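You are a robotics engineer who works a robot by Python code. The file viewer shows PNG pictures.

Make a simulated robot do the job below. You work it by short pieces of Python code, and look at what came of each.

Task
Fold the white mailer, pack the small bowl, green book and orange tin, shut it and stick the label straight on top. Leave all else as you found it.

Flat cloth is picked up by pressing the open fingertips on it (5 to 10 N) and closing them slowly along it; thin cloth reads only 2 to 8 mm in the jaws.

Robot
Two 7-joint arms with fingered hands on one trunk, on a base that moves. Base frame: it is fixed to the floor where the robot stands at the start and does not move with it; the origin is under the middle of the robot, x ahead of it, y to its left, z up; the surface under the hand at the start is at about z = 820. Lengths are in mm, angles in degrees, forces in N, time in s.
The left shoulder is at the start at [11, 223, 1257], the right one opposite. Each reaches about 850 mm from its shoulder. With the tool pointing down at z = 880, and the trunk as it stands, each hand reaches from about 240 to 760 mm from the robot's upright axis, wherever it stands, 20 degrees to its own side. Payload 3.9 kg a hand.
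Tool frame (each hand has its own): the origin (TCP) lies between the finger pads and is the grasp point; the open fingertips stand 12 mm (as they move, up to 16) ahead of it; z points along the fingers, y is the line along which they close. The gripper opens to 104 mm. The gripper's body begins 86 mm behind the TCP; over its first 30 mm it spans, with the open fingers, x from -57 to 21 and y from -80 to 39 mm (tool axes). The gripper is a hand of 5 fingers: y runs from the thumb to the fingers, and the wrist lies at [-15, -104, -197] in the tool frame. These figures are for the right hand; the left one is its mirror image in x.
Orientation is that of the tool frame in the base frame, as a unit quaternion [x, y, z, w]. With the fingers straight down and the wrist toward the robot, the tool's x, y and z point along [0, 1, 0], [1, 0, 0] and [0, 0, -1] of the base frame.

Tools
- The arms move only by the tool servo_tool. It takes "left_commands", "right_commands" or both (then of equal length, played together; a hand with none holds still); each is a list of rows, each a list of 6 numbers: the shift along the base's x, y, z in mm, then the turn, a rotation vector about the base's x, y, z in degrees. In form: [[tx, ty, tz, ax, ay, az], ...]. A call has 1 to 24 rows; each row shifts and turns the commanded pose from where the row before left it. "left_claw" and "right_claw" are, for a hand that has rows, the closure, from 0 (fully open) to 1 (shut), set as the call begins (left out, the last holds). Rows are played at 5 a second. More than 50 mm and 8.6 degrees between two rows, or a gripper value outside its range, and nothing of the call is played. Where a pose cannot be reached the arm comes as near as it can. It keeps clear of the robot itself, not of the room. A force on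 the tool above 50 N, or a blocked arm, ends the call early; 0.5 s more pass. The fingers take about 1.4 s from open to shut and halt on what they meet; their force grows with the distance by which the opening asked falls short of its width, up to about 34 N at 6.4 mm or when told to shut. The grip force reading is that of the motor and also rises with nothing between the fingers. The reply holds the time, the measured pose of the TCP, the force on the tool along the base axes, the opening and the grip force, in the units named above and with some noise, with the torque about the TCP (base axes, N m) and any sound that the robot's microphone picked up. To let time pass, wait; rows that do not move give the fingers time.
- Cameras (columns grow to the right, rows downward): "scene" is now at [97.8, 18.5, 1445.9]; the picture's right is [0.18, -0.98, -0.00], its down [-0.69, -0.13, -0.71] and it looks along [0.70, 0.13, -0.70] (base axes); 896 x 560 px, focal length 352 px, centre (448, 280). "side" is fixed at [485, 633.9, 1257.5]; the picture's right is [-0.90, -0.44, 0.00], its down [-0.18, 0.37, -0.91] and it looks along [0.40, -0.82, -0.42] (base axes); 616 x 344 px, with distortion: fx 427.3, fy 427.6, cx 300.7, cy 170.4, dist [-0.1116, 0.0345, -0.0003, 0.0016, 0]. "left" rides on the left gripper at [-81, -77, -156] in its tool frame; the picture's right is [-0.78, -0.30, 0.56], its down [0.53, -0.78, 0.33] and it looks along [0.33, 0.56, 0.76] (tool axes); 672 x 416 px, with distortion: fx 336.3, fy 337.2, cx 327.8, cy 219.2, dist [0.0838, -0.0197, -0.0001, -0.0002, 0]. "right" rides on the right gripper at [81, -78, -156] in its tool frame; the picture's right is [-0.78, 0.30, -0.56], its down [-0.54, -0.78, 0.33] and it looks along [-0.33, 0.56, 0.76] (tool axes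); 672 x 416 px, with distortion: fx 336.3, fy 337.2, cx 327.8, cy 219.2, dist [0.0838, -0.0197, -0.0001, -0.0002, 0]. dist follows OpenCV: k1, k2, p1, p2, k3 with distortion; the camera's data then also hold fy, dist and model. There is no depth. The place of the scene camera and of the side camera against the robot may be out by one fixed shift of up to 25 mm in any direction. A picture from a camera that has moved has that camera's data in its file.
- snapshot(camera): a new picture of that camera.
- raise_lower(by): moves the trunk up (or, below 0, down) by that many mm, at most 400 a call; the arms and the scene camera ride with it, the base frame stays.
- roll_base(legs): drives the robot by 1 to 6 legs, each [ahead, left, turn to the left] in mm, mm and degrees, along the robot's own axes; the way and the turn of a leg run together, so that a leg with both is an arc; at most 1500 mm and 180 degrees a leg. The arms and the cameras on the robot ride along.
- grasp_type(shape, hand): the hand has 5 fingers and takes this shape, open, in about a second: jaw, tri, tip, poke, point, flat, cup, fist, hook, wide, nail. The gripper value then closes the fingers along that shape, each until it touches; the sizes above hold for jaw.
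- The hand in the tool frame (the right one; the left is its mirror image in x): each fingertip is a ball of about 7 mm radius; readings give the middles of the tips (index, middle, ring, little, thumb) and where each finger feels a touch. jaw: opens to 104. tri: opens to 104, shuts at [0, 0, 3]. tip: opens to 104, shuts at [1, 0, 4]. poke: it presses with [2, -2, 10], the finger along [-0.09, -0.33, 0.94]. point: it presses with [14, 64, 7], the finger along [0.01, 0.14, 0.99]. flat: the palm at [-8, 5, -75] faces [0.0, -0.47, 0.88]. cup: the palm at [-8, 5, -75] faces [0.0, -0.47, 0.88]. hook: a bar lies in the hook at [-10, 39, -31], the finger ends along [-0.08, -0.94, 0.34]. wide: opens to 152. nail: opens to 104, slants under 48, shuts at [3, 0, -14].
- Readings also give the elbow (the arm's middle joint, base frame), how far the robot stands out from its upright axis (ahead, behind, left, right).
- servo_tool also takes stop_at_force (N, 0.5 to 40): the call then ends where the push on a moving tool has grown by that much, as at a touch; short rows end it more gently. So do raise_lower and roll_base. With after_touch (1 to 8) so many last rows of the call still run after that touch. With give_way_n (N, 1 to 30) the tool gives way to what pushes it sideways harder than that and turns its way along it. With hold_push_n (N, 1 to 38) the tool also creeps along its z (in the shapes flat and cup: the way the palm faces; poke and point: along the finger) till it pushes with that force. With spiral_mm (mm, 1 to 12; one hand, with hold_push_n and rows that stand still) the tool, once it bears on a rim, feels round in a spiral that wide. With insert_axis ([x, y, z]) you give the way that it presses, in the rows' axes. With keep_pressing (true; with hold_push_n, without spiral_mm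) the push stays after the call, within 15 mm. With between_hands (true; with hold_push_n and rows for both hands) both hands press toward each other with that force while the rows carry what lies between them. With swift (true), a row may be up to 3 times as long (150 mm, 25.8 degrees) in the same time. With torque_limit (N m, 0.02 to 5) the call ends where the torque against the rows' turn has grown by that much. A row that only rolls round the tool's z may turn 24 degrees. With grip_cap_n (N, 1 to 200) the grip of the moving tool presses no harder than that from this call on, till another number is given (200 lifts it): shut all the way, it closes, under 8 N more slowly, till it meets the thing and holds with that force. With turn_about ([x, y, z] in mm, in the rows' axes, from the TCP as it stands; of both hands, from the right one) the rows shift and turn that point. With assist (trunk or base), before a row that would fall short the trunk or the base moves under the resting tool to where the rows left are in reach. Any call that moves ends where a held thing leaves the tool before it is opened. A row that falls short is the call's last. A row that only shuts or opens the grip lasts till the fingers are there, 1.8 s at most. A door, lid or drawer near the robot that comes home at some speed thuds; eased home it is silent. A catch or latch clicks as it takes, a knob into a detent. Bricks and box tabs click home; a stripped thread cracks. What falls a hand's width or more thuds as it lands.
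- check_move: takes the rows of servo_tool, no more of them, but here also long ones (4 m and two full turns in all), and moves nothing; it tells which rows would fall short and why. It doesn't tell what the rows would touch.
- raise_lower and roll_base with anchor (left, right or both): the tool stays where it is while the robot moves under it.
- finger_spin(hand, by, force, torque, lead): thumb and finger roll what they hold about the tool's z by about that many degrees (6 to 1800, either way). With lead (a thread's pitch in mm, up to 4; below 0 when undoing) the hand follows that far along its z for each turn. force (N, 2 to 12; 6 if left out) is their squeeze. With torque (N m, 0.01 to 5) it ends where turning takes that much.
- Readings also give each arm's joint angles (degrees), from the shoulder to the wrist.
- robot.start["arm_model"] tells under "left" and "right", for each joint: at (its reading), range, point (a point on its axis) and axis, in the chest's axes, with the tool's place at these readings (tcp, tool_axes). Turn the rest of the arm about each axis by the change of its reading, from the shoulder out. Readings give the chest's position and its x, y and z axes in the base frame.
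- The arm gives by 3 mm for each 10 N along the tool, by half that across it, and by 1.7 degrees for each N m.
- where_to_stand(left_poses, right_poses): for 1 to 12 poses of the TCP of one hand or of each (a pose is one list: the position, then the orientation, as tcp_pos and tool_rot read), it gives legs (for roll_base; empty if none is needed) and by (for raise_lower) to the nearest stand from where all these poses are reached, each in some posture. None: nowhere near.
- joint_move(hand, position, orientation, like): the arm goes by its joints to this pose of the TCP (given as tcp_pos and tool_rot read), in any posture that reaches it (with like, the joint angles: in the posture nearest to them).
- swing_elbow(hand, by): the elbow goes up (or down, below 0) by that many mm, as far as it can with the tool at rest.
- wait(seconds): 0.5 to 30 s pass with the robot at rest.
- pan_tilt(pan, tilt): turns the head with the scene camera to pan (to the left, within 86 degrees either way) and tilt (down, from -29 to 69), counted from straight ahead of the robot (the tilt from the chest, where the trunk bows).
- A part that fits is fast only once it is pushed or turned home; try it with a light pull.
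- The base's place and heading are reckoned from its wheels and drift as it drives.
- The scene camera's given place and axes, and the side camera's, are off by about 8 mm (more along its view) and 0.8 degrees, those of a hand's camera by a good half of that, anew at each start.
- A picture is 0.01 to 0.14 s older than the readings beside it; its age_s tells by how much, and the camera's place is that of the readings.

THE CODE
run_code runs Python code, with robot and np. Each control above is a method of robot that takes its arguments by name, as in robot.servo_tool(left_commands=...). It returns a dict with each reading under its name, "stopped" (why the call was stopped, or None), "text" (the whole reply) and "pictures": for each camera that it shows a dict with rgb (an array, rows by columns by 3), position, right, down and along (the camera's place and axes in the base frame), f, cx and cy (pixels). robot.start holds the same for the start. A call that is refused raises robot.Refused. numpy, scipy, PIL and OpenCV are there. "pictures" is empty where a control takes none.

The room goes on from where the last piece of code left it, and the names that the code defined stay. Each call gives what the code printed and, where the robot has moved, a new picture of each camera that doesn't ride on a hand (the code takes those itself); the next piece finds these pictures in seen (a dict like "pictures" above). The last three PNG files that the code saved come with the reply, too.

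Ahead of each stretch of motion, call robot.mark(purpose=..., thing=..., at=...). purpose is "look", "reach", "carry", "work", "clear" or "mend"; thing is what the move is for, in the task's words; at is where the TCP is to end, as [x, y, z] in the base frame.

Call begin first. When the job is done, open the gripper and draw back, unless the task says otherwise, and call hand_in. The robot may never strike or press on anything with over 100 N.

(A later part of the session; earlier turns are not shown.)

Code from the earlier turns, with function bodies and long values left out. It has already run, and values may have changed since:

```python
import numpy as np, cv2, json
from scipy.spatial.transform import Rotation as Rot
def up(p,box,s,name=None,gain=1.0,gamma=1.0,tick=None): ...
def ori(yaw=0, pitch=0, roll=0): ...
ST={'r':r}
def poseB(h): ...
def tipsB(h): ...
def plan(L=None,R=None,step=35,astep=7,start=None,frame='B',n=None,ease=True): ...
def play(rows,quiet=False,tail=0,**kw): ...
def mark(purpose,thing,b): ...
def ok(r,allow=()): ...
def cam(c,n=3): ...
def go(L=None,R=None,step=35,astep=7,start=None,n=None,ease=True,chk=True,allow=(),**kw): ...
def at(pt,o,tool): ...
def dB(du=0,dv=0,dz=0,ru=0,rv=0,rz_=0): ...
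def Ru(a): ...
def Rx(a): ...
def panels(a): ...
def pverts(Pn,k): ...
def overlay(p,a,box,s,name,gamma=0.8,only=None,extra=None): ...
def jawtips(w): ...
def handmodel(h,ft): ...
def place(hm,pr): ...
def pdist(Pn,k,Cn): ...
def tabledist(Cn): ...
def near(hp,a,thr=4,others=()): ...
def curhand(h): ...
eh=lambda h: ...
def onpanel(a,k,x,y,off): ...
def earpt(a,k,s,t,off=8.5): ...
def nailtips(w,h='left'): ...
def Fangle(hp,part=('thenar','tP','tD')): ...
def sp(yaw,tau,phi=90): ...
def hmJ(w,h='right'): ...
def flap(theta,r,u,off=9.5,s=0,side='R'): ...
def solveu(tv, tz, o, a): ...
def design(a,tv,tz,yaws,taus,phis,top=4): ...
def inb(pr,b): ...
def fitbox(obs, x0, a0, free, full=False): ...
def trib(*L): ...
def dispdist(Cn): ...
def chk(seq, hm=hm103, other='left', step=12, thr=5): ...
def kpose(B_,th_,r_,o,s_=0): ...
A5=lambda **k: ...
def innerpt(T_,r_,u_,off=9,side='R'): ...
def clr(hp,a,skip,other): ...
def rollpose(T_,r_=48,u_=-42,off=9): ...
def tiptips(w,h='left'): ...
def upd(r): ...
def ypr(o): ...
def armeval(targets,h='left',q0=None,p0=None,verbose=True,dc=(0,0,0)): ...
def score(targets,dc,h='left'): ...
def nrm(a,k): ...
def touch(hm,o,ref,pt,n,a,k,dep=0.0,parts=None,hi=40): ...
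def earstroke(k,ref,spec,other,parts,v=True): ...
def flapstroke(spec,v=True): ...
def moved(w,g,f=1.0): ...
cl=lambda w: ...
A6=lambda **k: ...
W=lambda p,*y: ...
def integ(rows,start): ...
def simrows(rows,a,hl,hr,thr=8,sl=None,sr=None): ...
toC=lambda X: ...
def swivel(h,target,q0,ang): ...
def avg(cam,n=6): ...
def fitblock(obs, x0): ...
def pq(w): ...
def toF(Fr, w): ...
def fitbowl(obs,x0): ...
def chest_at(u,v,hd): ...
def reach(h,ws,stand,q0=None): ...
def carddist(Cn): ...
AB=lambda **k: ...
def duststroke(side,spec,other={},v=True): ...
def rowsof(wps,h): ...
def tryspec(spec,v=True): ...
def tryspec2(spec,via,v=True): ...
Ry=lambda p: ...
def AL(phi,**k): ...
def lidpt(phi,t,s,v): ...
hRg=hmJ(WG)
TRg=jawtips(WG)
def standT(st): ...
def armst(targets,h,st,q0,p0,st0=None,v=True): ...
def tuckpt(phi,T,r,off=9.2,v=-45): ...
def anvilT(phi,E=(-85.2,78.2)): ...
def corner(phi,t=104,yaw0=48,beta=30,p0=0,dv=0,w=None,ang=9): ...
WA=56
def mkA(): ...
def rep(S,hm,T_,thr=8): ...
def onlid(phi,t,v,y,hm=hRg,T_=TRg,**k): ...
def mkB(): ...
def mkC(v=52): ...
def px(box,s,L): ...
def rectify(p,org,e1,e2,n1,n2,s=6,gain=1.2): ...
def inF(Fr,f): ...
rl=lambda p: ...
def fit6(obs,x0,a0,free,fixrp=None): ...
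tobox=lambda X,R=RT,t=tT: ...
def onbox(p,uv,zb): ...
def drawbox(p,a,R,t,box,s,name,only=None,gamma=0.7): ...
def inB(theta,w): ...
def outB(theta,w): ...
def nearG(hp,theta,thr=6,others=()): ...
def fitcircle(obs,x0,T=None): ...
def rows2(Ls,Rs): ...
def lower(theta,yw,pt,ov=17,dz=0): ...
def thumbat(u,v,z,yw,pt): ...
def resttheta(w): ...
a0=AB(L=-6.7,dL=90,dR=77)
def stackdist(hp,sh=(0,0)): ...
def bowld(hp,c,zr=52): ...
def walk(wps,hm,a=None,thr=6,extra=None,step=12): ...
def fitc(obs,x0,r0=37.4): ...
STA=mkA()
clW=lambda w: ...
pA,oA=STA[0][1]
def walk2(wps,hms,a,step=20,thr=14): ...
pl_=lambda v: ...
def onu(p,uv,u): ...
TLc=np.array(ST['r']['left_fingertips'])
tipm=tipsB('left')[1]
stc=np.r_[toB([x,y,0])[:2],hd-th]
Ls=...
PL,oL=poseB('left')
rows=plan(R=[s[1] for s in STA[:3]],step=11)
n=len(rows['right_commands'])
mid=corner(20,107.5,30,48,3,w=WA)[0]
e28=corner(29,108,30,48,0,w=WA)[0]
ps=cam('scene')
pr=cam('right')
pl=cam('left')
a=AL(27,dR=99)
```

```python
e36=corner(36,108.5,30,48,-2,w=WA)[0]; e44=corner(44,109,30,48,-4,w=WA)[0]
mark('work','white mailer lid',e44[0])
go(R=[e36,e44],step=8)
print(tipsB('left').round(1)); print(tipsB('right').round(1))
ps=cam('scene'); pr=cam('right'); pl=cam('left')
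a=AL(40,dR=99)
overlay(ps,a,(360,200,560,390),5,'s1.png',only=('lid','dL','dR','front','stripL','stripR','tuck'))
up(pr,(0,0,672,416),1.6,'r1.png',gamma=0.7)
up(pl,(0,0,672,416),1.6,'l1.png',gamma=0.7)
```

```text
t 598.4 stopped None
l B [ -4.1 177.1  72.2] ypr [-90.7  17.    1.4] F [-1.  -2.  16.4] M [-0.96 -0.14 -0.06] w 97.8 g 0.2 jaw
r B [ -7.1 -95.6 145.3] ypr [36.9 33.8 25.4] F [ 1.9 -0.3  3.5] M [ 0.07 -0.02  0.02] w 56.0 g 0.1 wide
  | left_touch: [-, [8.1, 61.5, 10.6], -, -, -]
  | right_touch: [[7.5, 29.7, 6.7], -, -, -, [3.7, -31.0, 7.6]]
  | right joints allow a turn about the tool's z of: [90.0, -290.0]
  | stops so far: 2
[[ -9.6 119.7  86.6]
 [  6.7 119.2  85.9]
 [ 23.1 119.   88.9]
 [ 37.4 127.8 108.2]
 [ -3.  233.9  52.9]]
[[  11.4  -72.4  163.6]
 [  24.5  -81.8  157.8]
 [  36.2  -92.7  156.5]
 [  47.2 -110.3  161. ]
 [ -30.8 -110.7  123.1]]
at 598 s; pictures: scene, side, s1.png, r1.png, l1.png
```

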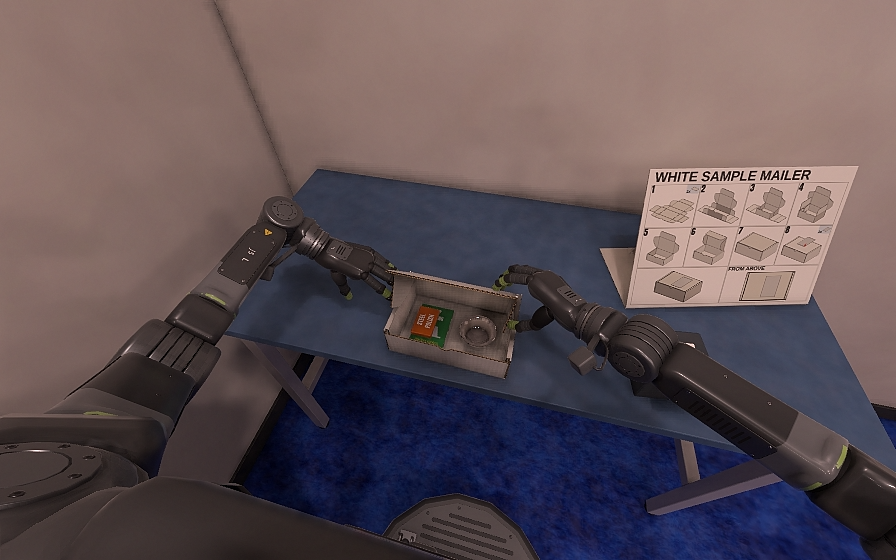

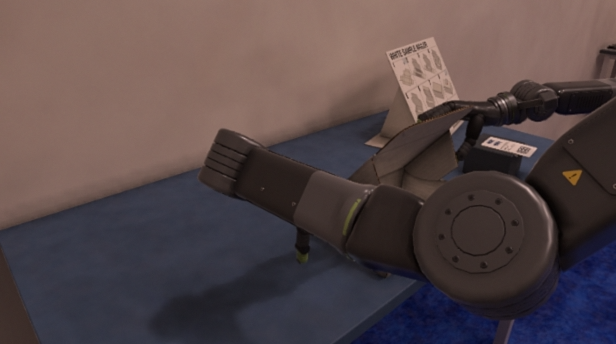

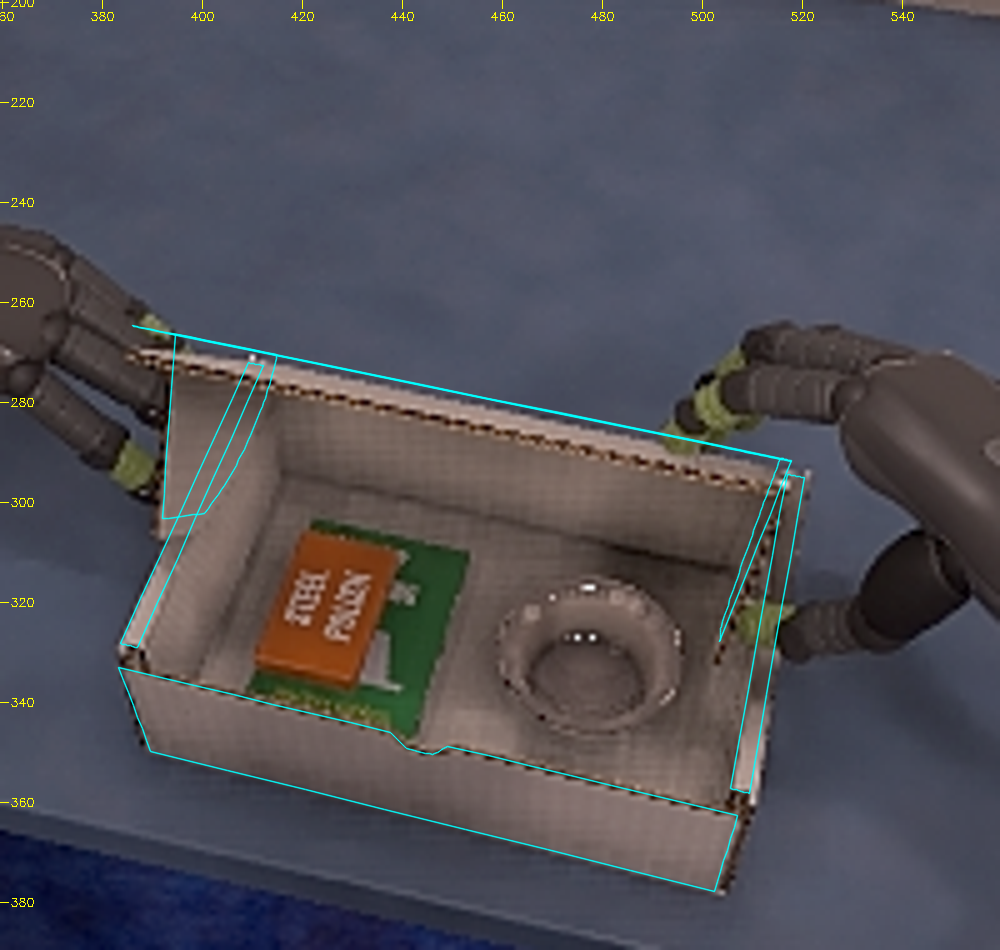

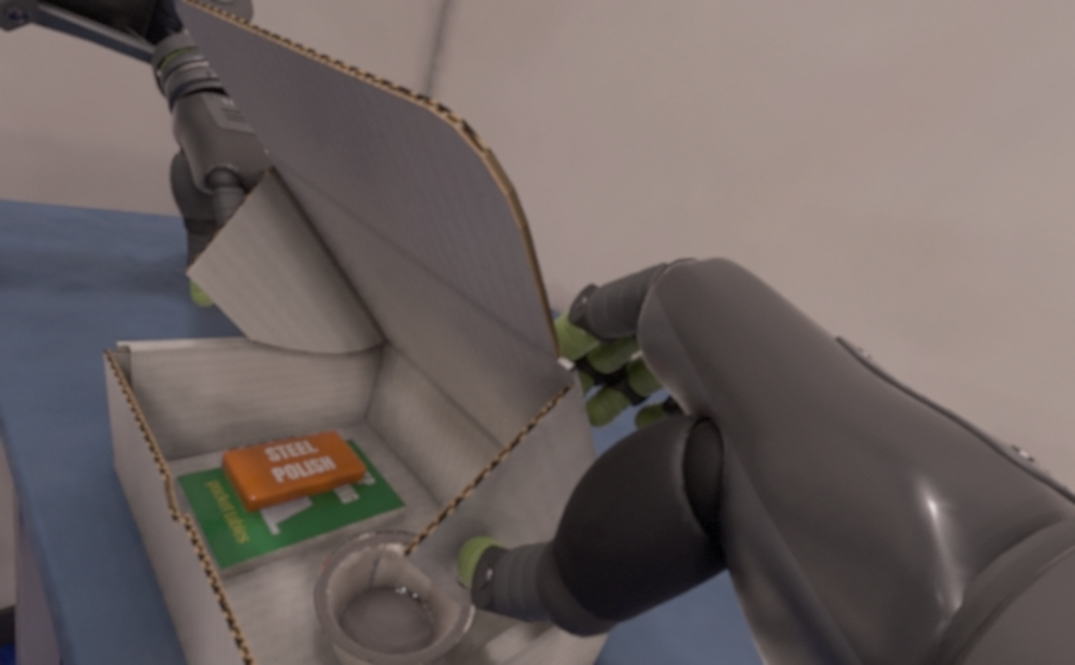

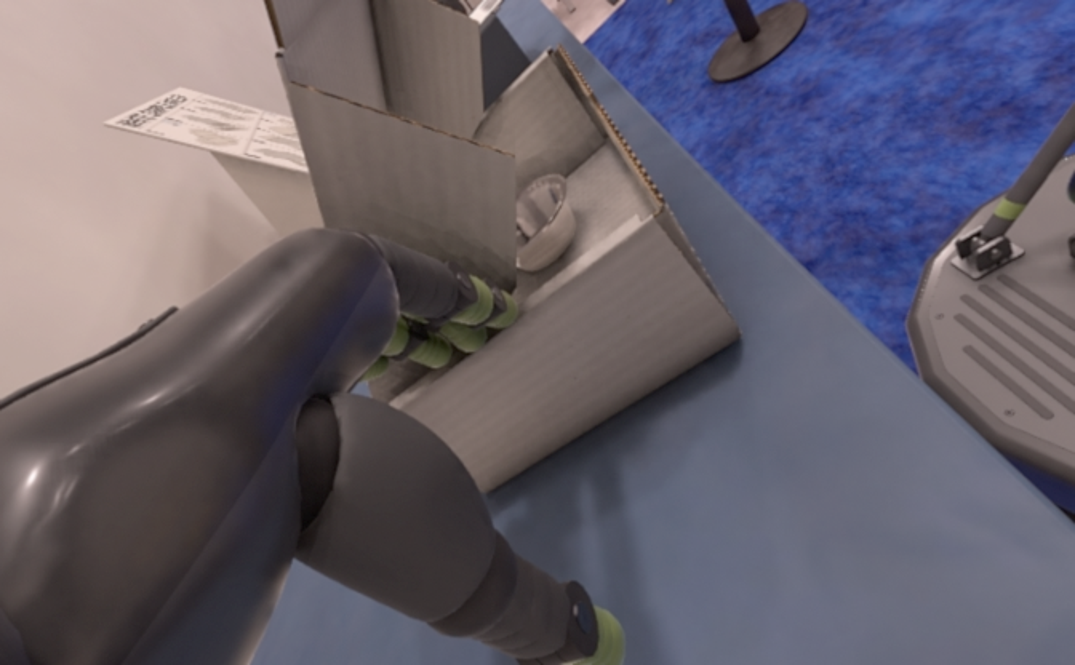

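```python
hpL=curhand('left')
SB=[onlid(53,110,-68,(38,28,26)),onlid(68,110,-64,(36,14,26)),onlid(84,110,-58,(36,-1,27)),onlid(86,110,-30,(33,-2,28))]
rep(SB,hRg,TRg,thr=12)
mark('work','white mailer lid',SB[-1][1][0])
go(R=[s[1] for s in SB[:3]],step=11,astep=5,right_claw=clW(88))
print(tipsB('right').round(1))
ps=cam('scene'); pr=cam('right'); pl=cam('left')
a=AL(84)
overlay(ps,a,(360,230,560,420),5,'s1.png',only=('lid','front','stripL','stripR','tuck'))
overlay(pr,a,(0,0,672,416),1.6,'r1.png',only=('lid','tuck'))
overlay(pl,a,(0,0,672,416),1.6,'l1.png',only=('lid','tuck'))
```

```text
phi 53 T 0 [ -32. -101.  128.] [38. 28. 26.] ix,th [[-1.0, -68.0, 151.0], [-68.0, -127.0, 102.0]] lid:{iM: 9, iD: 0, mD: 2, rD: 6}
phi 68 T 0 [-51. -98. 118.] [36. 14. 26.] ix,th [[-16.0, -64.0, 130.0], [-92.0, -126.0, 104.0]] lid:{iD: 3, mD: 0, rD: 1}
phi 84 T 0 [-62. -93. 109.] [36. -1. 27.] ix,th [[-25.0, -58.0, 108.0], [-104.0, -122.0, 108.0]] lid:{iD: 10, mD: 3, rD: 0, lD: 10} dR:{lD: 12} tuck:{tD: 10}
phi 86 T 0 [-65. -63. 108.] [33. -2. 28.] ix,th [[-26.0, -30.0, 106.0], [-108.0, -90.0, 108.0]] lid:{iD: 12, mD: 3, rD: 0, lD: 9} tuck:{tD: 6}
t 600.9 stopped None
l B [ -3.8 177.5  72.1] ypr [-90.7  17.    1.4] F [-1.8 -1.5 16.1] M [-1.08 -0.12 -0.03] w 97.8 g 0.0 jaw
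r B [-63.7 -92.2 106.6] ypr [36.3 -1.  26.8] F [1.7 0.4 1.8] M [ 0.   -0.19 -0.01] w 87.7 g 0.0 wide
  | left_touch: [-, [6.7, 62.0, 11.6], -, -, -]
  | right_touch: [-, -, [-32.6, 56.6, 7.2], -, -]
  | right joints allow a turn about the tool's z of: [150.0, -180.0]
  | stops so far: 2
[[ -27.4  -56.7  104.8]
 [ -19.5  -69.3   96.8]
 [  -5.5  -81.    94.4]
 [   3.  -100.   101. ]
 [-105.9 -122.   104.5]]
at 601 s; pictures: scene, side, s1.png, r1.png, l1.png
```

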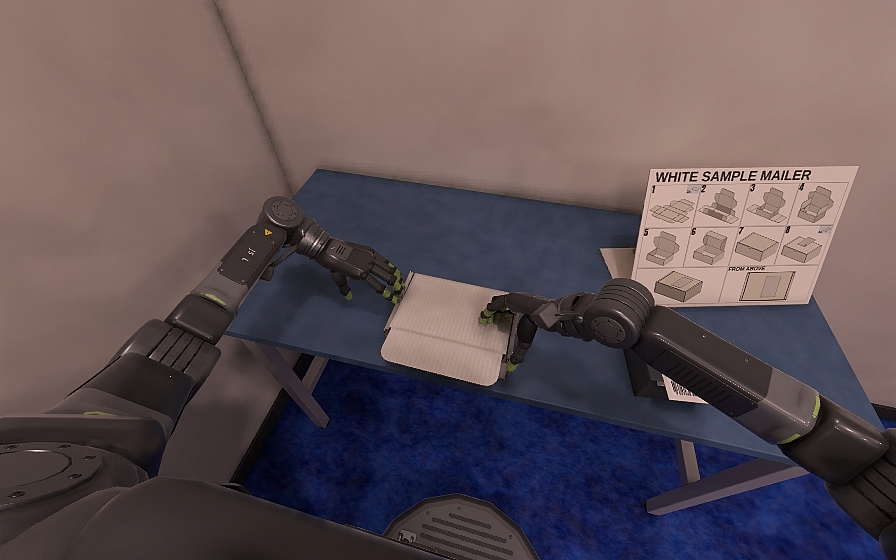

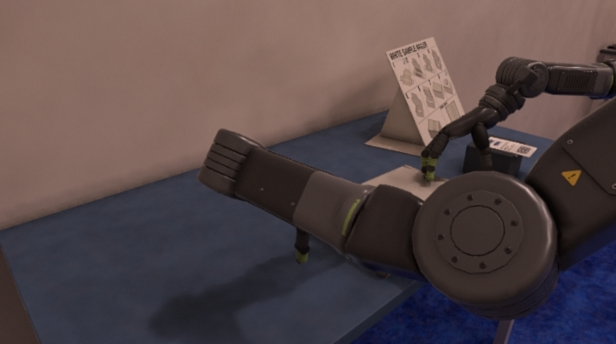

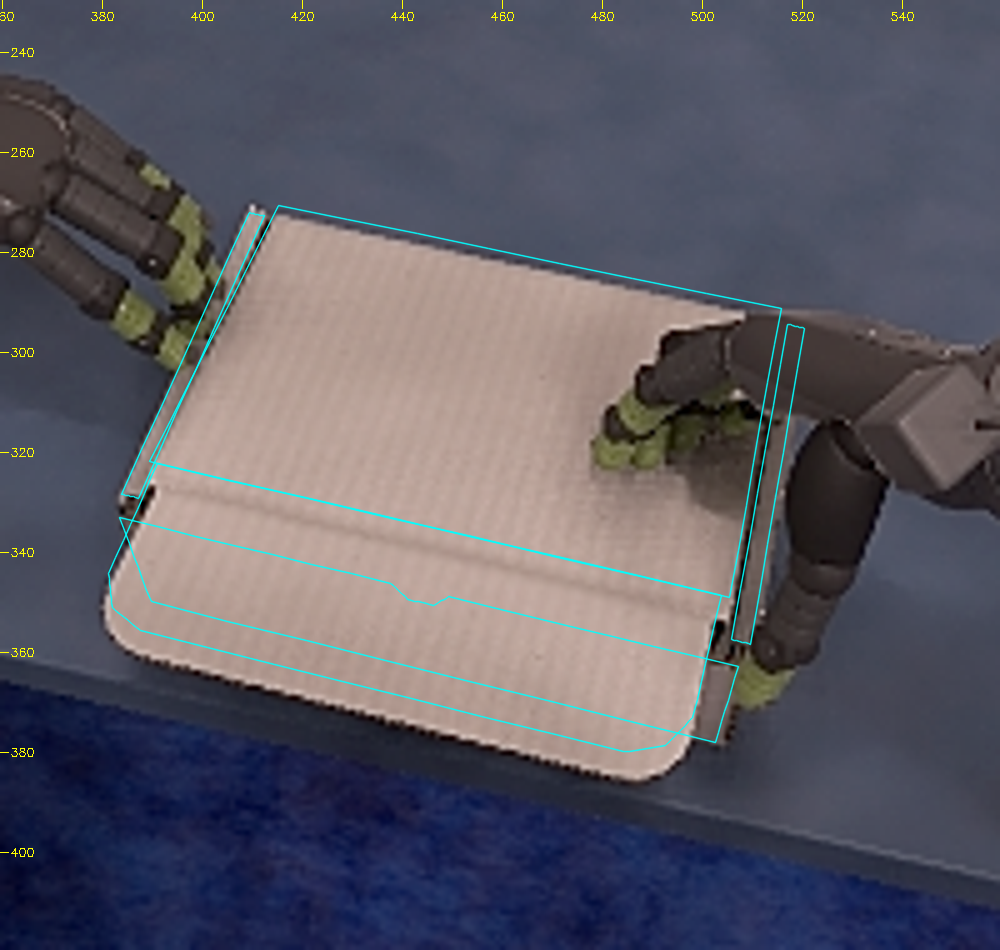

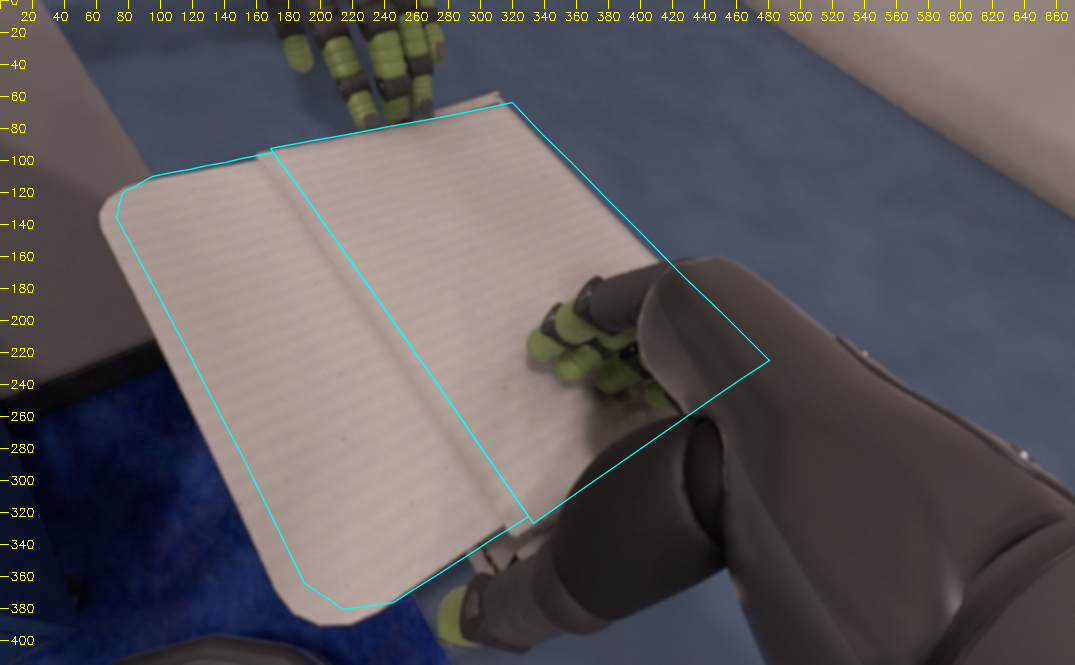

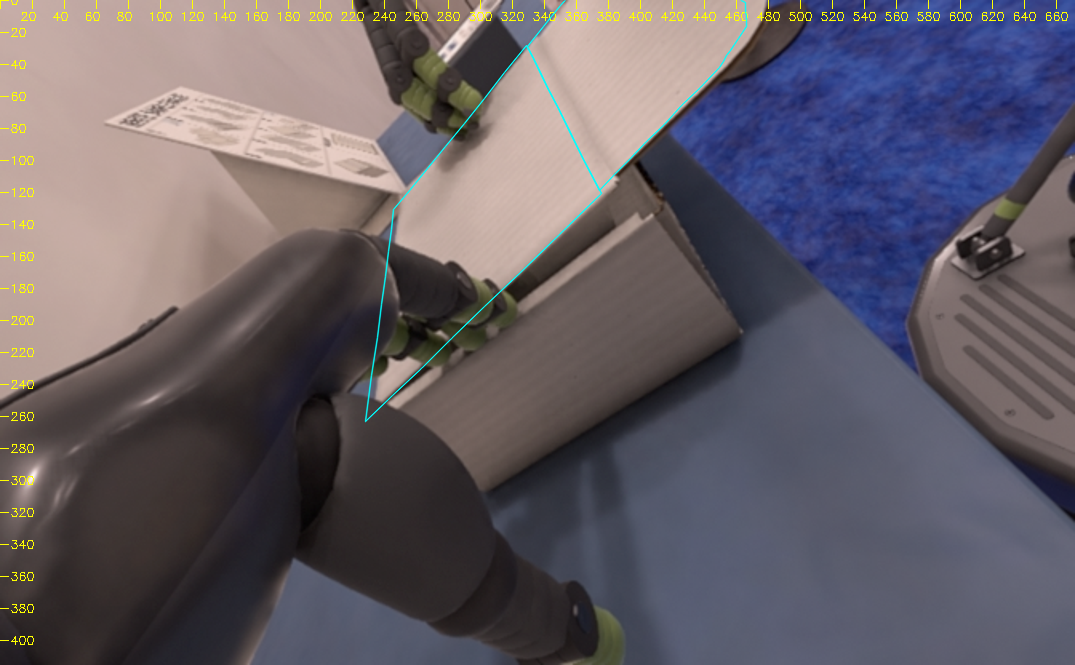

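```python
up(pr,(40,40,360,400),2.8,'r1.png',gamma=0.9,tick=20)
up(pl,(330,0,490,220),4.5,'l1.png',gamma=0.8,tick=20)
up(ps,(375,262,525,392),7,'s1.png',gamma=0.9,tick=10)
```

```text
at 601 s; pictures: r1.png, l1.png, s1.png
```

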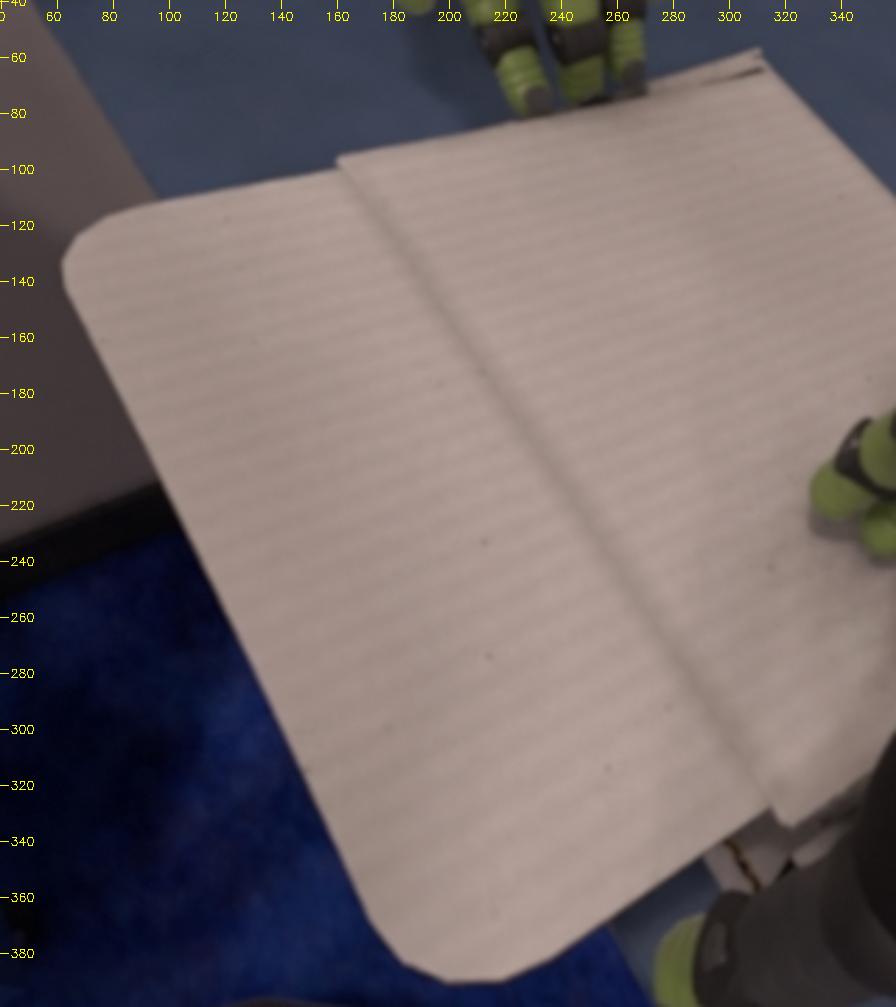

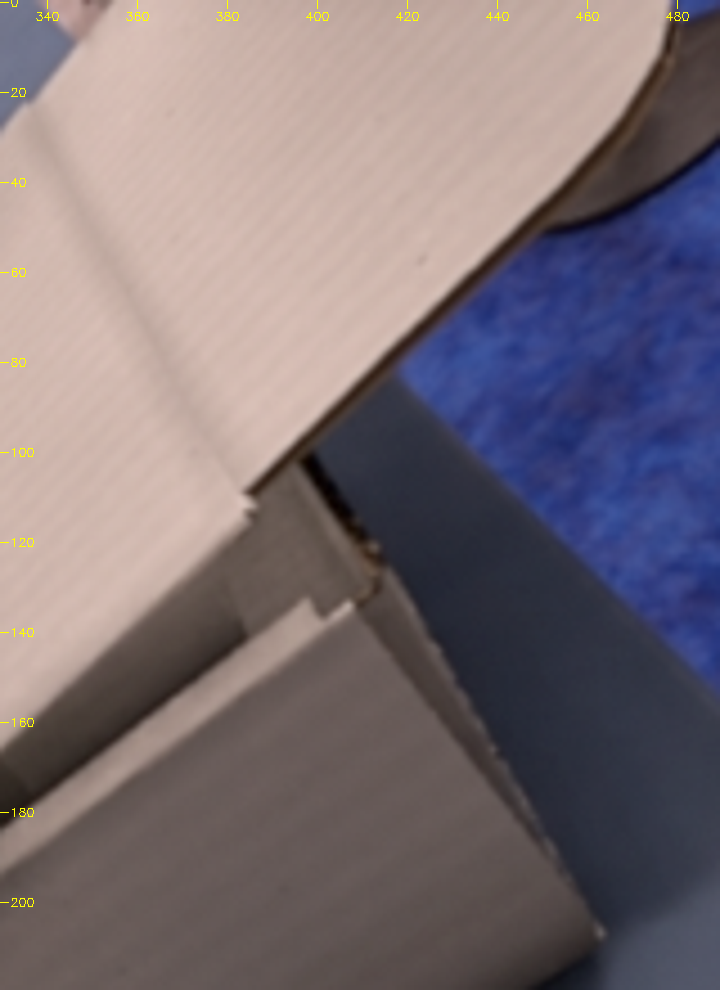

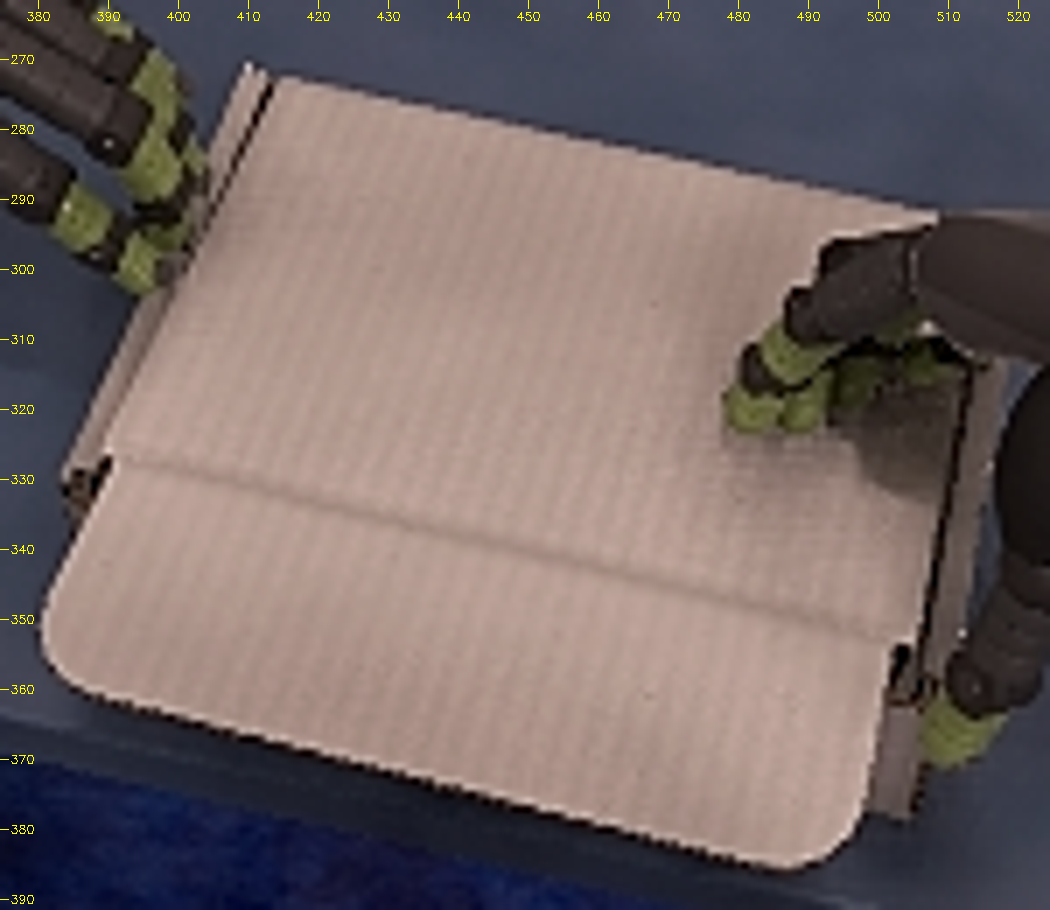

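```python
R_=lambda x,y:(pr,px((40,40,360,400),2.8,[(x,y)])[0]); L_=lambda x,y:(pl,px((330,0,490,220),4.5,[(x,y)])[0]); S_=lambda x,y:(ps,px((375,262,525,392),7,[(x,y)])[0])
print('lid FL',trib(R_(336,158),L_(254,507),S_(103,453)),trib(R_(336,158),L_(254,507)))
print('lid FR',trib(R_(792,829),S_(915,647)),trib(R_(792,829),S_(915,647),L_(22,103)))
print('lid BL',trib(R_(768,70),S_(275,78)))
print('wall BL',trib(R_(758,48),S_(248,63)))
print('front TL',trib(L_(378,594),S_(63,496)))
print('outL TF',trib(L_(352,605),S_(60,470)))
print('front TR',trib(R_(760,892),S_(922,703)))
print('tuck 71,85',trib(R_(66,290),S_(85,690)),'71,-85',trib(R_(402,962),S_(765,868)))
obs=[(pr,(40,40,360,400),2.8,[('lid',150,110,336,158),('lid',150,-110,792,829),('lid',0,110,768,70),('tuck',71,85,66,290),('tuck',71,-85,385,940),('outL',78,-78.5,758,48),('front',77,118,760,892)]),
(pl,(330,0,490,220),4.5,[('lid',150,110,254,507),('lid',150,-110,22,103),('front',77,-118,378,594),('outL',78,78.5,352,605),('outL',0,78.5,600,935)]),
(ps,(375,262,525,392),7,[('lid',150,110,103,453),('lid',150,-110,915,647),('lid',0,110,275,78),('outL',78,-78.5,248,63),('outL',78,78.5,60,470),('front',77,-118,63,496),('front',77,118,922,703),('front',0,118,908,820)])]
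z_,a1=fitbox(obs,[0,0,0],AL(84),['B','L','T','F'])
print(pverts(panels(a1),'lid').round(1),pverts(panels(a1),'tuck').round(1),pverts(panels(a1),'front').round(1))
```

```text
lid FL [-74.6 108.3  93.6] [-74.3 109.4  94. ]
lid FR [ -73.9 -110.7   90.2] [ -74.9 -110.9   93.6]
lid BL [ 75.3 110.9  79.4]
wall BL [ 77.2 120.2  81.5]
front TL [-81.  118.4  77.4]
outL TF [-76.8 121.1  80.9]
front TR [ -84.1 -115.6   80.9]
tuck 71,85 [-144.2   84.8   98.3] 71,-85 [-143.7  -87.5   92.7]
pose [ 1.5 -0.2 -0. ] {'B': 92.4, 'L': 81.9, 'T': 2.4, 'F': 85.8} rms 1.51 max 7.0
[[  73.7 -110.    78.9]
 [ -75.6 -110.    93.8]
 [ -75.6  110.    93.8]
 [  73.7  110.    78.9]] [[ -75.6 -107.    93.8]
 [-127.5 -105.    96.8]
 [-140.5  -98.    97.6]
 [-146.4  -85.    97.9]
 [-146.4   85.    97.9]
 [-140.5   98.    97.6]
 [-127.5  105.    96.8]
 [ -75.6  107.    93.8]] [[ -76.5  118.     1. ]
 [ -82.1  118.    77.8]
 [ -82.1   11.    77.8]
 [ -81.3    5.    66.8]
 [ -81.3   -5.    66.8]
 [ -82.1  -11.    77.8]
 [ -82.1 -118.    77.8]
 [ -76.5 -118.     1. ]]
at 601 s; pictures: none, as the robot has not moved
```

```python
HG=np.array([75.3,0,79.]); 
def AL(phi,**k): return AB(**dict(dict(B=91.2,F=85.8,L=phi-1.2,dL=90,dR=90),**k))
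print(pverts(panels(AL(84.3)),'lid').round(1))
TRg=np.array(ST['r']['right_fingertips']); TRg=jawtips(88); hRg=hmJ(88)
VT=45
def Cpose(phi,T_,pt,give=0,r0=61,yw=22,rl=24):
    r_=r0-8*np.radians(phi+T_-88-(pt-2)); o=ori(yw,pt,rl)
    return (AL(phi,T=T_),at(tuckpt(phi,T_,r_,v=VT),o,TRg[4]+[0,-give,0]))
SB2=[onlid(86,112,-25,(33,-2,28)),onlid(86.5,116,35,(27,-2,27))]
SC=[Cpose(87,3,2),Cpose(89,18,15),Cpose(87,41,28,1),Cpose(83,62,37,2),Cpose(78,75,40,3),Cpose(72,85,40,3),Cpose(66,92,40,3),Cpose(62,98,40,3),Cpose(61.5,106,39,3)]
rep(SB2+SC,hRg,TRg,thr=12)
for a,w in SC: print(np.round(pverts(panels(a),'tuck')[3][[0,2]]),end=' ')
print(); print(robot.check_move(**plan(R=[s[1] for s in SB2+SC],n=24,ease=False))['text'][:200])
q=armst([s[1] for s in SB2+SC],'right',stc,ST['r']['right_joint angles'],poseB('right'))
```

```text
[[  75.4 -110.    79. ]
 [ -73.9 -110.    93.9]
 [ -73.9  110.    93.9]
 [  75.4  110.    79. ]]
phi 81 T 0 [-74. -58. 108.] [33. -2. 28.] ix,th [[-35.0, -25.0, 106.0], [-117.0, -85.0, 108.0]] lid:{iD: 12, mD: 3, rD: 0, lD: 9} tuck:{tD: 6}
phi 81 T 0 [-81.   6. 107.] [27. -2. 27.] ix,th [[-39.0, 35.0, 106.0], [-127.0, -16.0, 107.0]] lid:{iD: 12, mD: 3, rD: 0, lD: 9} tuck:{tD: 7}
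phi 82 T 3 [-87.  63. 100.] [22.  2. 24.] ix,th [[-43.0, 88.0, 101.0], [-135.0, 45.0, 96.0]] lid:{iD: 8, mD: 1, rD: -2, lD: 8} tuck:{tD: 0}
phi 84 T 18 [-89.  63.  88.] [22. 15. 24.] ix,th [[-46.0, 87.0, 101.0], [-135.0, 45.0, 73.0]] lid:{iD: 11, mD: 4, rD: 2, lD: 11} tuck:{tD: 0}
phi 82 T 41 [-84.  61.  84.] [22. 28. 24.] ix,th [[-46.0, 84.0, 107.0], [-126.0, 45.0, 58.0]] lid:{mD: 8, rD: 6} tuck:{tD: 0}
phi 78 T 62 [-76.  60.  89.] [22. 37. 24.] ix,th [[-41.0, 81.0, 119.0], [-113.0, 46.0, 56.0]] lid:{rD: 12} tuck:{tD: 0}
phi 73 T 75 [-68.  59. 100.] [22. 40. 24.] ix,th [[-34.0, 80.0, 132.0], [-103.0, 46.0, 65.0]] tuck:{tD: -1}
phi 67 T 85 [-60.  59. 113.] [22. 40. 24.] ix,th [[-27.0, 80.0, 145.0], [-96.0, 46.0, 79.0]] front:{tD: 5} tuck:{tD: -1}
phi 61 T 92 [-54.  59. 127.] [22. 40. 24.] ix,th [[-20.0, 80.0, 159.0], [-89.0, 46.0, 93.0]] front:{tD: 8} tuck:{tD: -1}
phi 57 T 98 [-47.  59. 136.] [22. 40. 24.] ix,th [[-14.0, 80.0, 168.0], [-83.0, 46.0, 102.0]] tuck:{tD: -1}
phi 56 T 106 [-39.  60. 135.] [22. 39. 24.] ix,th [[-5.0, 81.0, 166.0], [-75.0, 46.0, 101.0]] tuck:{tP: 12, tD: -1}
[-145.   87.] [-143.   61.] [-130.   43.] [-114.   39.] [-104.   47.] [-95.  60.] [-88.  74.] [-81.  83.] [-72.  81.] 
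every row is in reach
right fingertips at the last pose, as now bent (base frame): [[653.0, 43.0, 985.0], [656.0, 27.0, 979.0], [661.0, 10.0, 979.0], [653.0, -10.0, 983.0], [573.0, 37.0, 919.0]]
[-74. -58. 108.] [33. -2. 28.] q [ 46.  27. -69. 104.  50. -53.  46.] err 0  el [-224. -475.  257.] J6 [ -99. -201.  279.] axis 365
[-81.   6. 107.] [27. -2. 27.] q [ 44.  16. -70. 102.  36. -59.  59.] err 0  el [-217. -415.  236.] J6 [-122. -130.  280.] axis 334
[-87.  63. 100.] [22.  2. 24.] q [ 42.   6. -74.  97.  19. -63.  68.] err 0  el [-223. -356.  221.] J6 [-155.  -65.  270.] axis 306
[-89.  63.  88.] [22. 15. 24.] q [ 35.   9. -76. 100.   0. -54.  73.] err 0  el [-253. -374.  197.] J6 [-189.  -79.  229.] axis 270
[-84.  61.  84.] [22. 28. 24.] q [ 27.  10. -74.  99. -20. -43.  77.] err 0  el [-291. -383.  174.] J6 [-210.  -91.  189.] axis 247
[-76.  60.  89.] [22. 37. 24.] q [ 22.  10. -71.  97. -36. -34.  82.] err 0  el [-319. -383.  160.] J6 [-215.  -98.  165.] axis 242
[-68.  59. 100.] [22. 40. 24.] q [ 21.  10. -69.  96. -39. -32.  82.] err 0  el [-322. -382.  159.] J6 [-211. -100.  166.] axis 246
[-60.  59. 113.] [22. 40. 24.] q [ 23.  10. -69.  98. -36. -34.  81.] err 0  el [-311. -383.  164.] J6 [-203. -100.  179.] axis 254
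[-54.  59. 127.] [22. 40. 24.] q [ 25.  10. -69.  99. -32. -35.  79.] err 0  el [-300. -383.  169.] J6 [-196. -100.  194.] axis 260
[-47.  59. 136.] [22. 40. 24.] q [ 27.  10. -69.  99. -30. -36.  78.] err 0  el [-293. -383.  173.] J6 [-190. -100.  202.] axis 267
[-39.  60. 135.] [22. 39. 24.] q [ 28.  10. -69.  98. -28. -36.  77.] err 0  el [-286. -382.  177.] J6 [-181.  -99.  204.] axis 276
at 601 s; pictures: scene, side
```

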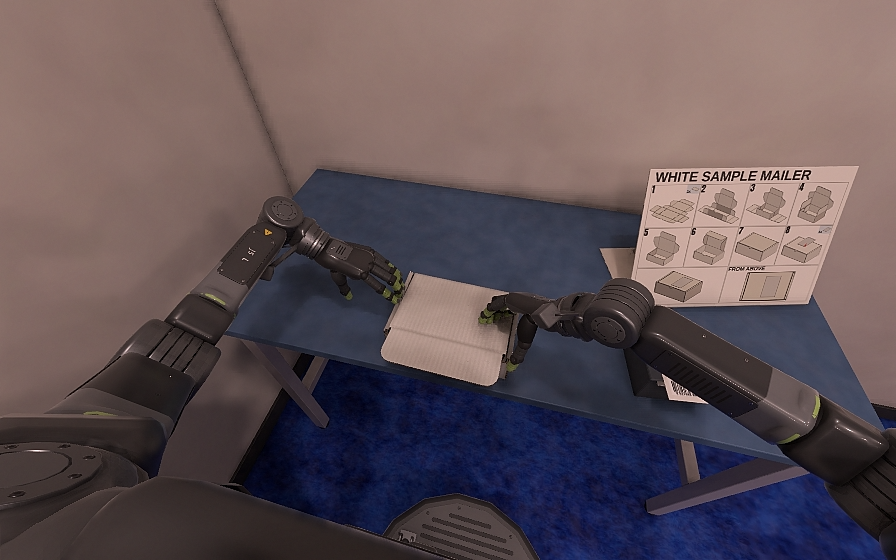

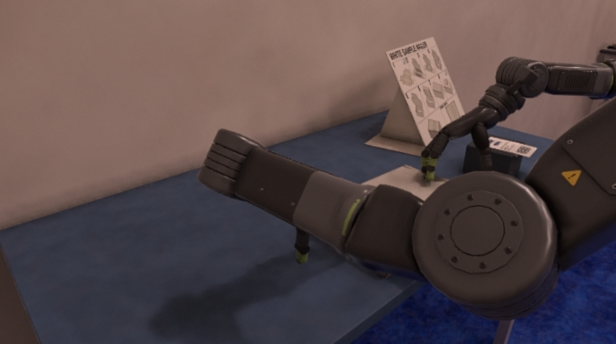

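```python
pre=at(tuckpt(86.5,2,61,off=14,v=VT-4),ori(23,-2,25),TRg[4]); print(near(place(hRg,pre),AL(86.5,T=2),thr=8))
mark('work','white mailer tuck',SC[3][1][0])
go(R=[s[1] for s in SB2]+[pre],step=22)
go(R=[s[1] for s in SC[:4]],step=8,astep=4)
print(tipsB('right').round(1))
ps=cam('scene'); pr=cam('right'); pl=cam('left')
a=SC[3][0]
overlay(ps,a,(360,230,560,420),5,'s1.png',only=('lid','front','stripL','stripR','tuck'))
overlay(pr,a,(0,0,672,416),1.6,'r1.png',only=('lid','tuck'))
overlay(pl,a,(240,0,560,240),3.2,'l1.png',only=('lid','tuck','front'))
```

```text
lid:{iD: 8, mD: 0, rD: -3, lD: 7} tuck:{tD: 5}
t 603.4 stopped None
l B [ -5.9 177.6  72. ] ypr [-90.7  17.    1.4] F [-0.8 -1.4 15.6] M [-1.05 -0.13 -0.03] w 97.8 g 0.2 jaw
r B [-85.3  60.9 103.5] ypr [22.4 -2.1 25. ] F [-0.9 -0.6  0.5] M [-0.03 -0.1  -0.04] w 87.7 g 0.1 wide
  | left_touch: [-, [8.4, 63.7, 11.5], -, -, -]
  | right_touch: [-, -, [-31.0, 55.0, 8.3], -, -]
  | right joints allow a turn about the tool's z of: [60.0, -40.0]
  | stops so far: 2
t 606.2 stopped None
l B [ -5.9 177.7  72.7] ypr [-90.5  17.    1.4] F [ 1.5 -1.5 17.3] M [-0.97 -0.15  0.05] w 97.4 g 0.0 jaw
r B [-81.5  59.9  90.7] ypr [22.3 36.5 23.9] F [-5.4 -1.9  3.1] M [-0.13  0.28 -0.06] w 87.7 g 0.1 wide
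  | left_touch: [-, [9.4, 59.9, 11.1], -, -, -]
  | right_touch: [-, -, -, -, [-4.8, -58.4, 8.8]]
  | right joints allow a turn about the tool's z of: [50.0, -320.0]
  | stops so far: 2
[[ -46.    82.   119.6]
 [ -35.6   69.1  114.4]
 [ -27.7   55.1  111.7]
 [ -26.    33.   118. ]
 [-120.9   47.9   57.5]]
at 608 s; pictures: scene, side, s1.png, r1.png, l1.png
```

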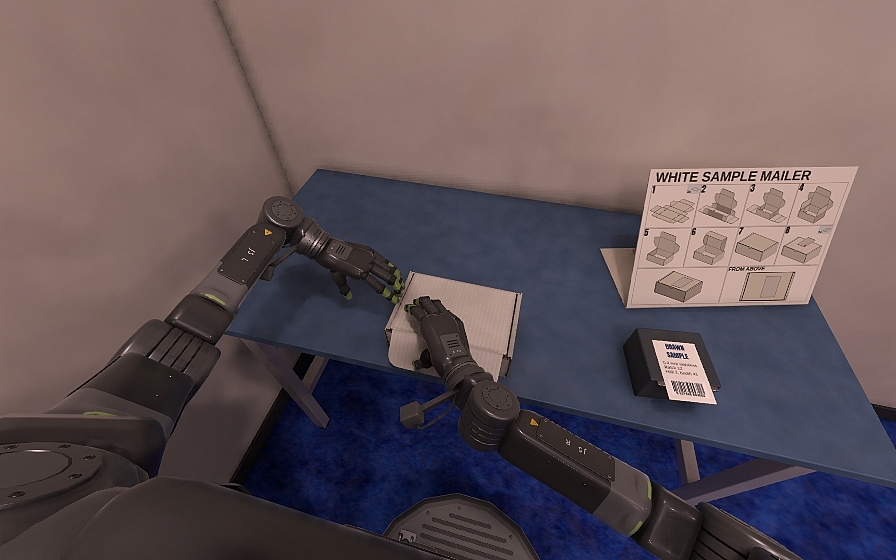

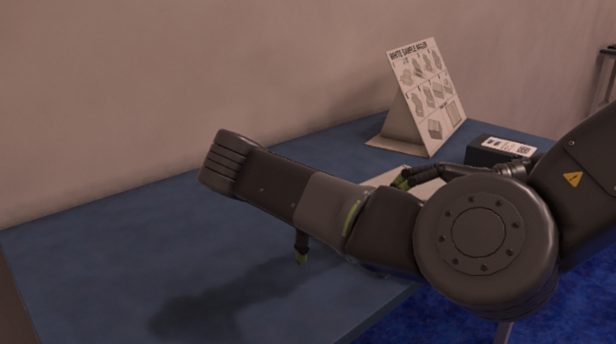

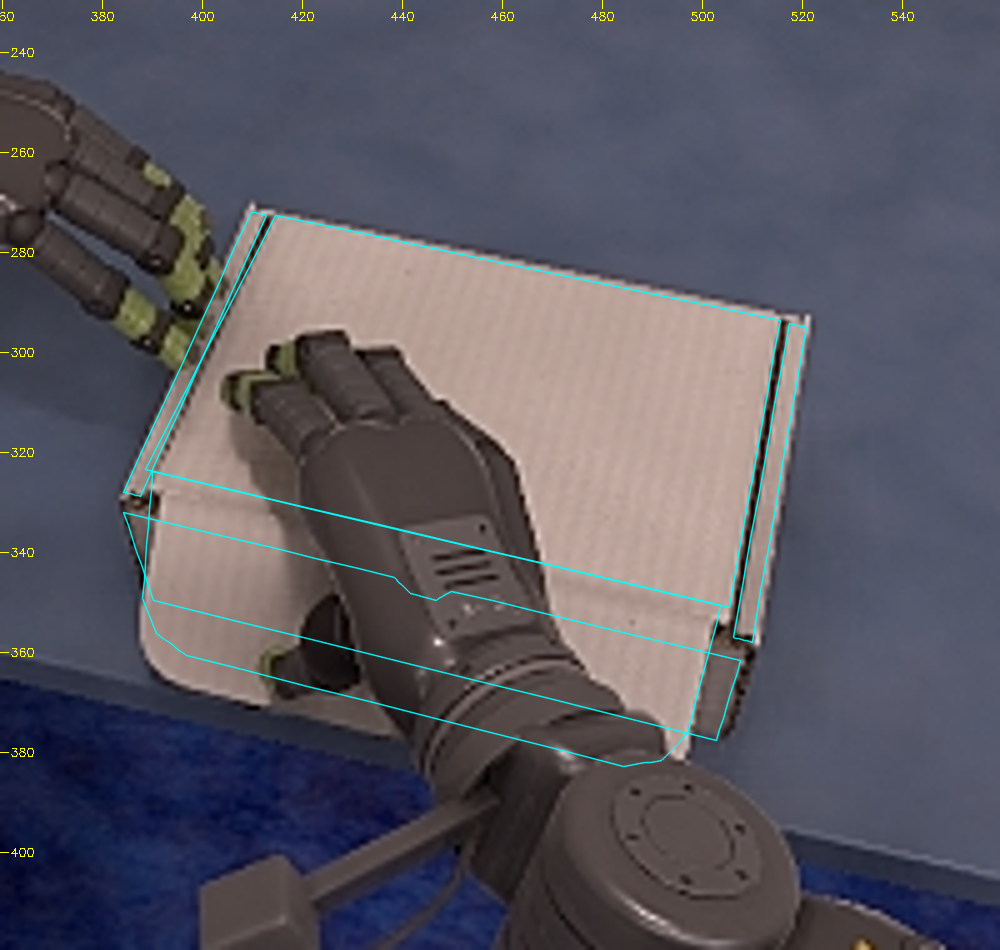

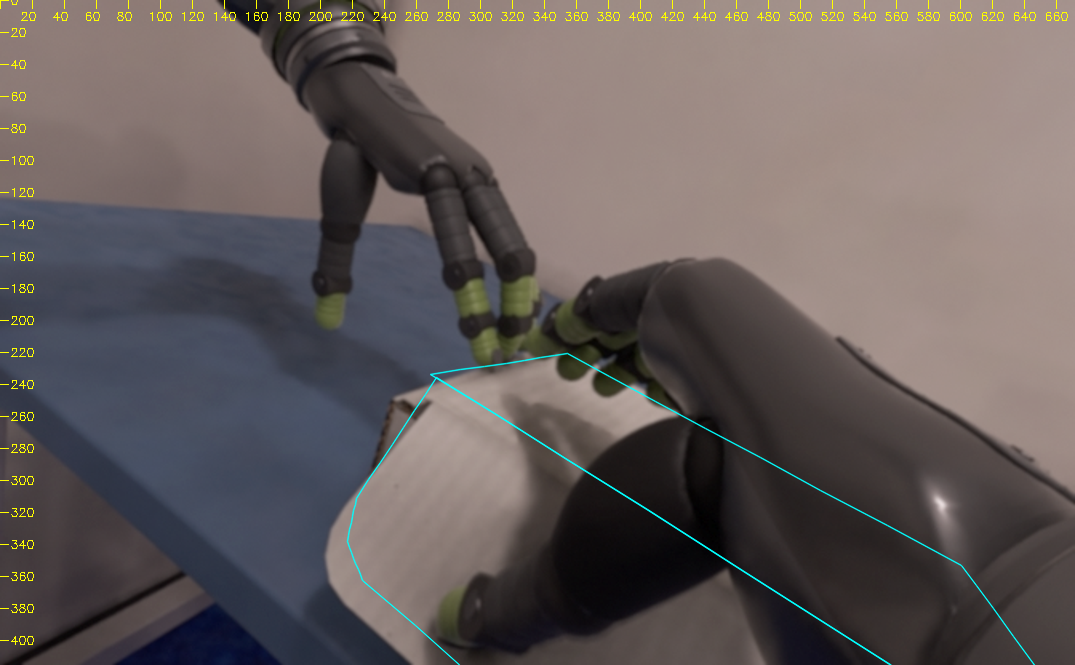

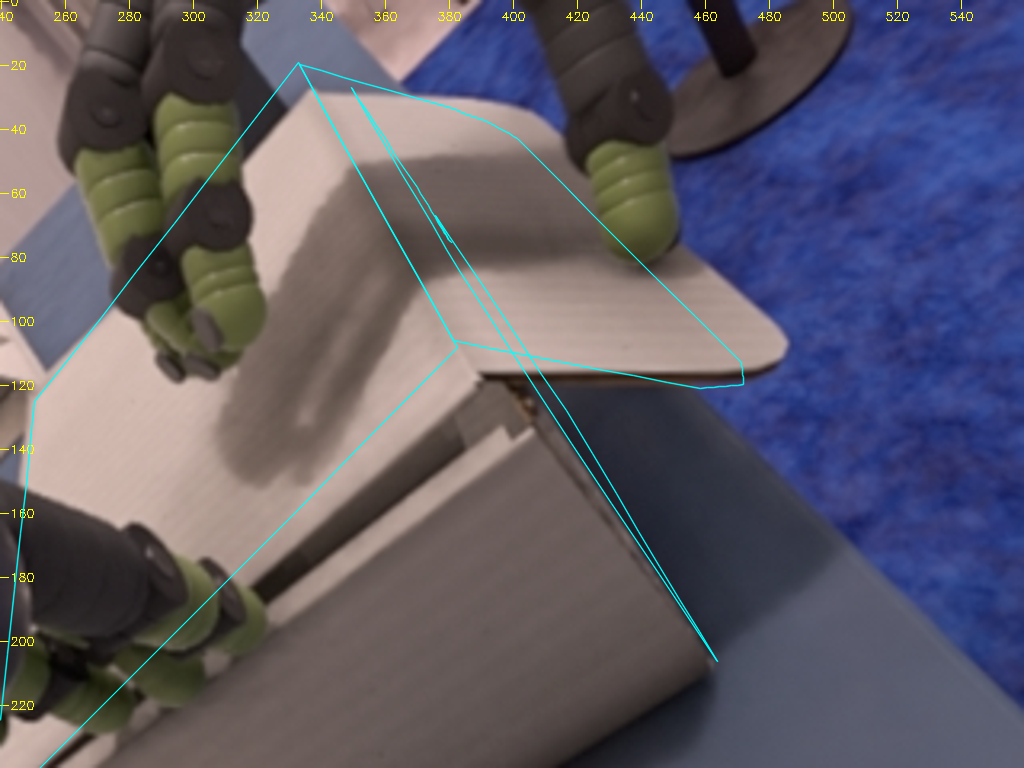

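```python
obs=[(pr,(0,0,672,416),1.6,[('lid',150,110,415,392),('tuck',71,85,337,590),('tuck',65,98,326,560),('tuck',52,105,333,520),('front',77,-118,391,402)]),
(pl,(240,0,560,240),3.2,[('lid',150,110,478,385),('lid',150,-110,303,92),('tuck',71,85,788,343),('tuck',65,98,778,365),('front',77,-118,535,410),('outL',78,78.5,530,432),('outL',0,78.5,715,660)]),
(ps,(360,230,560,420),5,[('lid',150,110,148,490),('lid',150,-110,728,622),('lid',0,110,276,214),('lid',0,-110,783,316),('tuck',71,85,185,690),('outL',78,-78.5,251,206),('outR',78,78.5,808,314),('outR',78,-78.5,757,642)])]
z_,a1=fitbox(obs,[0,0,0],AL(86,T=48),['B','L','T','F'])
Pn=panels(a1); print('phi',a1['B']+a1['L']-90,pverts(Pn,'lid')[[0,1]].round(1),pverts(Pn,'tuck')[3].round(1),pverts(Pn,'front')[1].round(1))
A=Pn['tuck'][0]; print('thumb in tuck frame',((tipsB('right')[4]-[z_[0],z_[1],0]-A[:3,3])@A[:3,:3]).round(1)); print(np.round(ST['r']['right_fingertips'],1)[4],TRg[4])
```

```text
pose [3.3 0.7 0.3] {'B': 92.7, 'L': 83.9, 'T': 49.0, 'F': 86.5} rms 2.38 max 6.3
phi 86.61750994201975 [[  73.3 -110.    78.9]
 [ -76.4 -110.    87.8]] [-126.1  -85.    37. ] [-81.3 118.   77.9]
thumb in tuck frame [ 55.1  47.2 -12.9]
[  2.6 -52.8   3.7] [  0.         -51.32046332   2.15057915]
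at 608 s; pictures: none, as the robot has not moved
```

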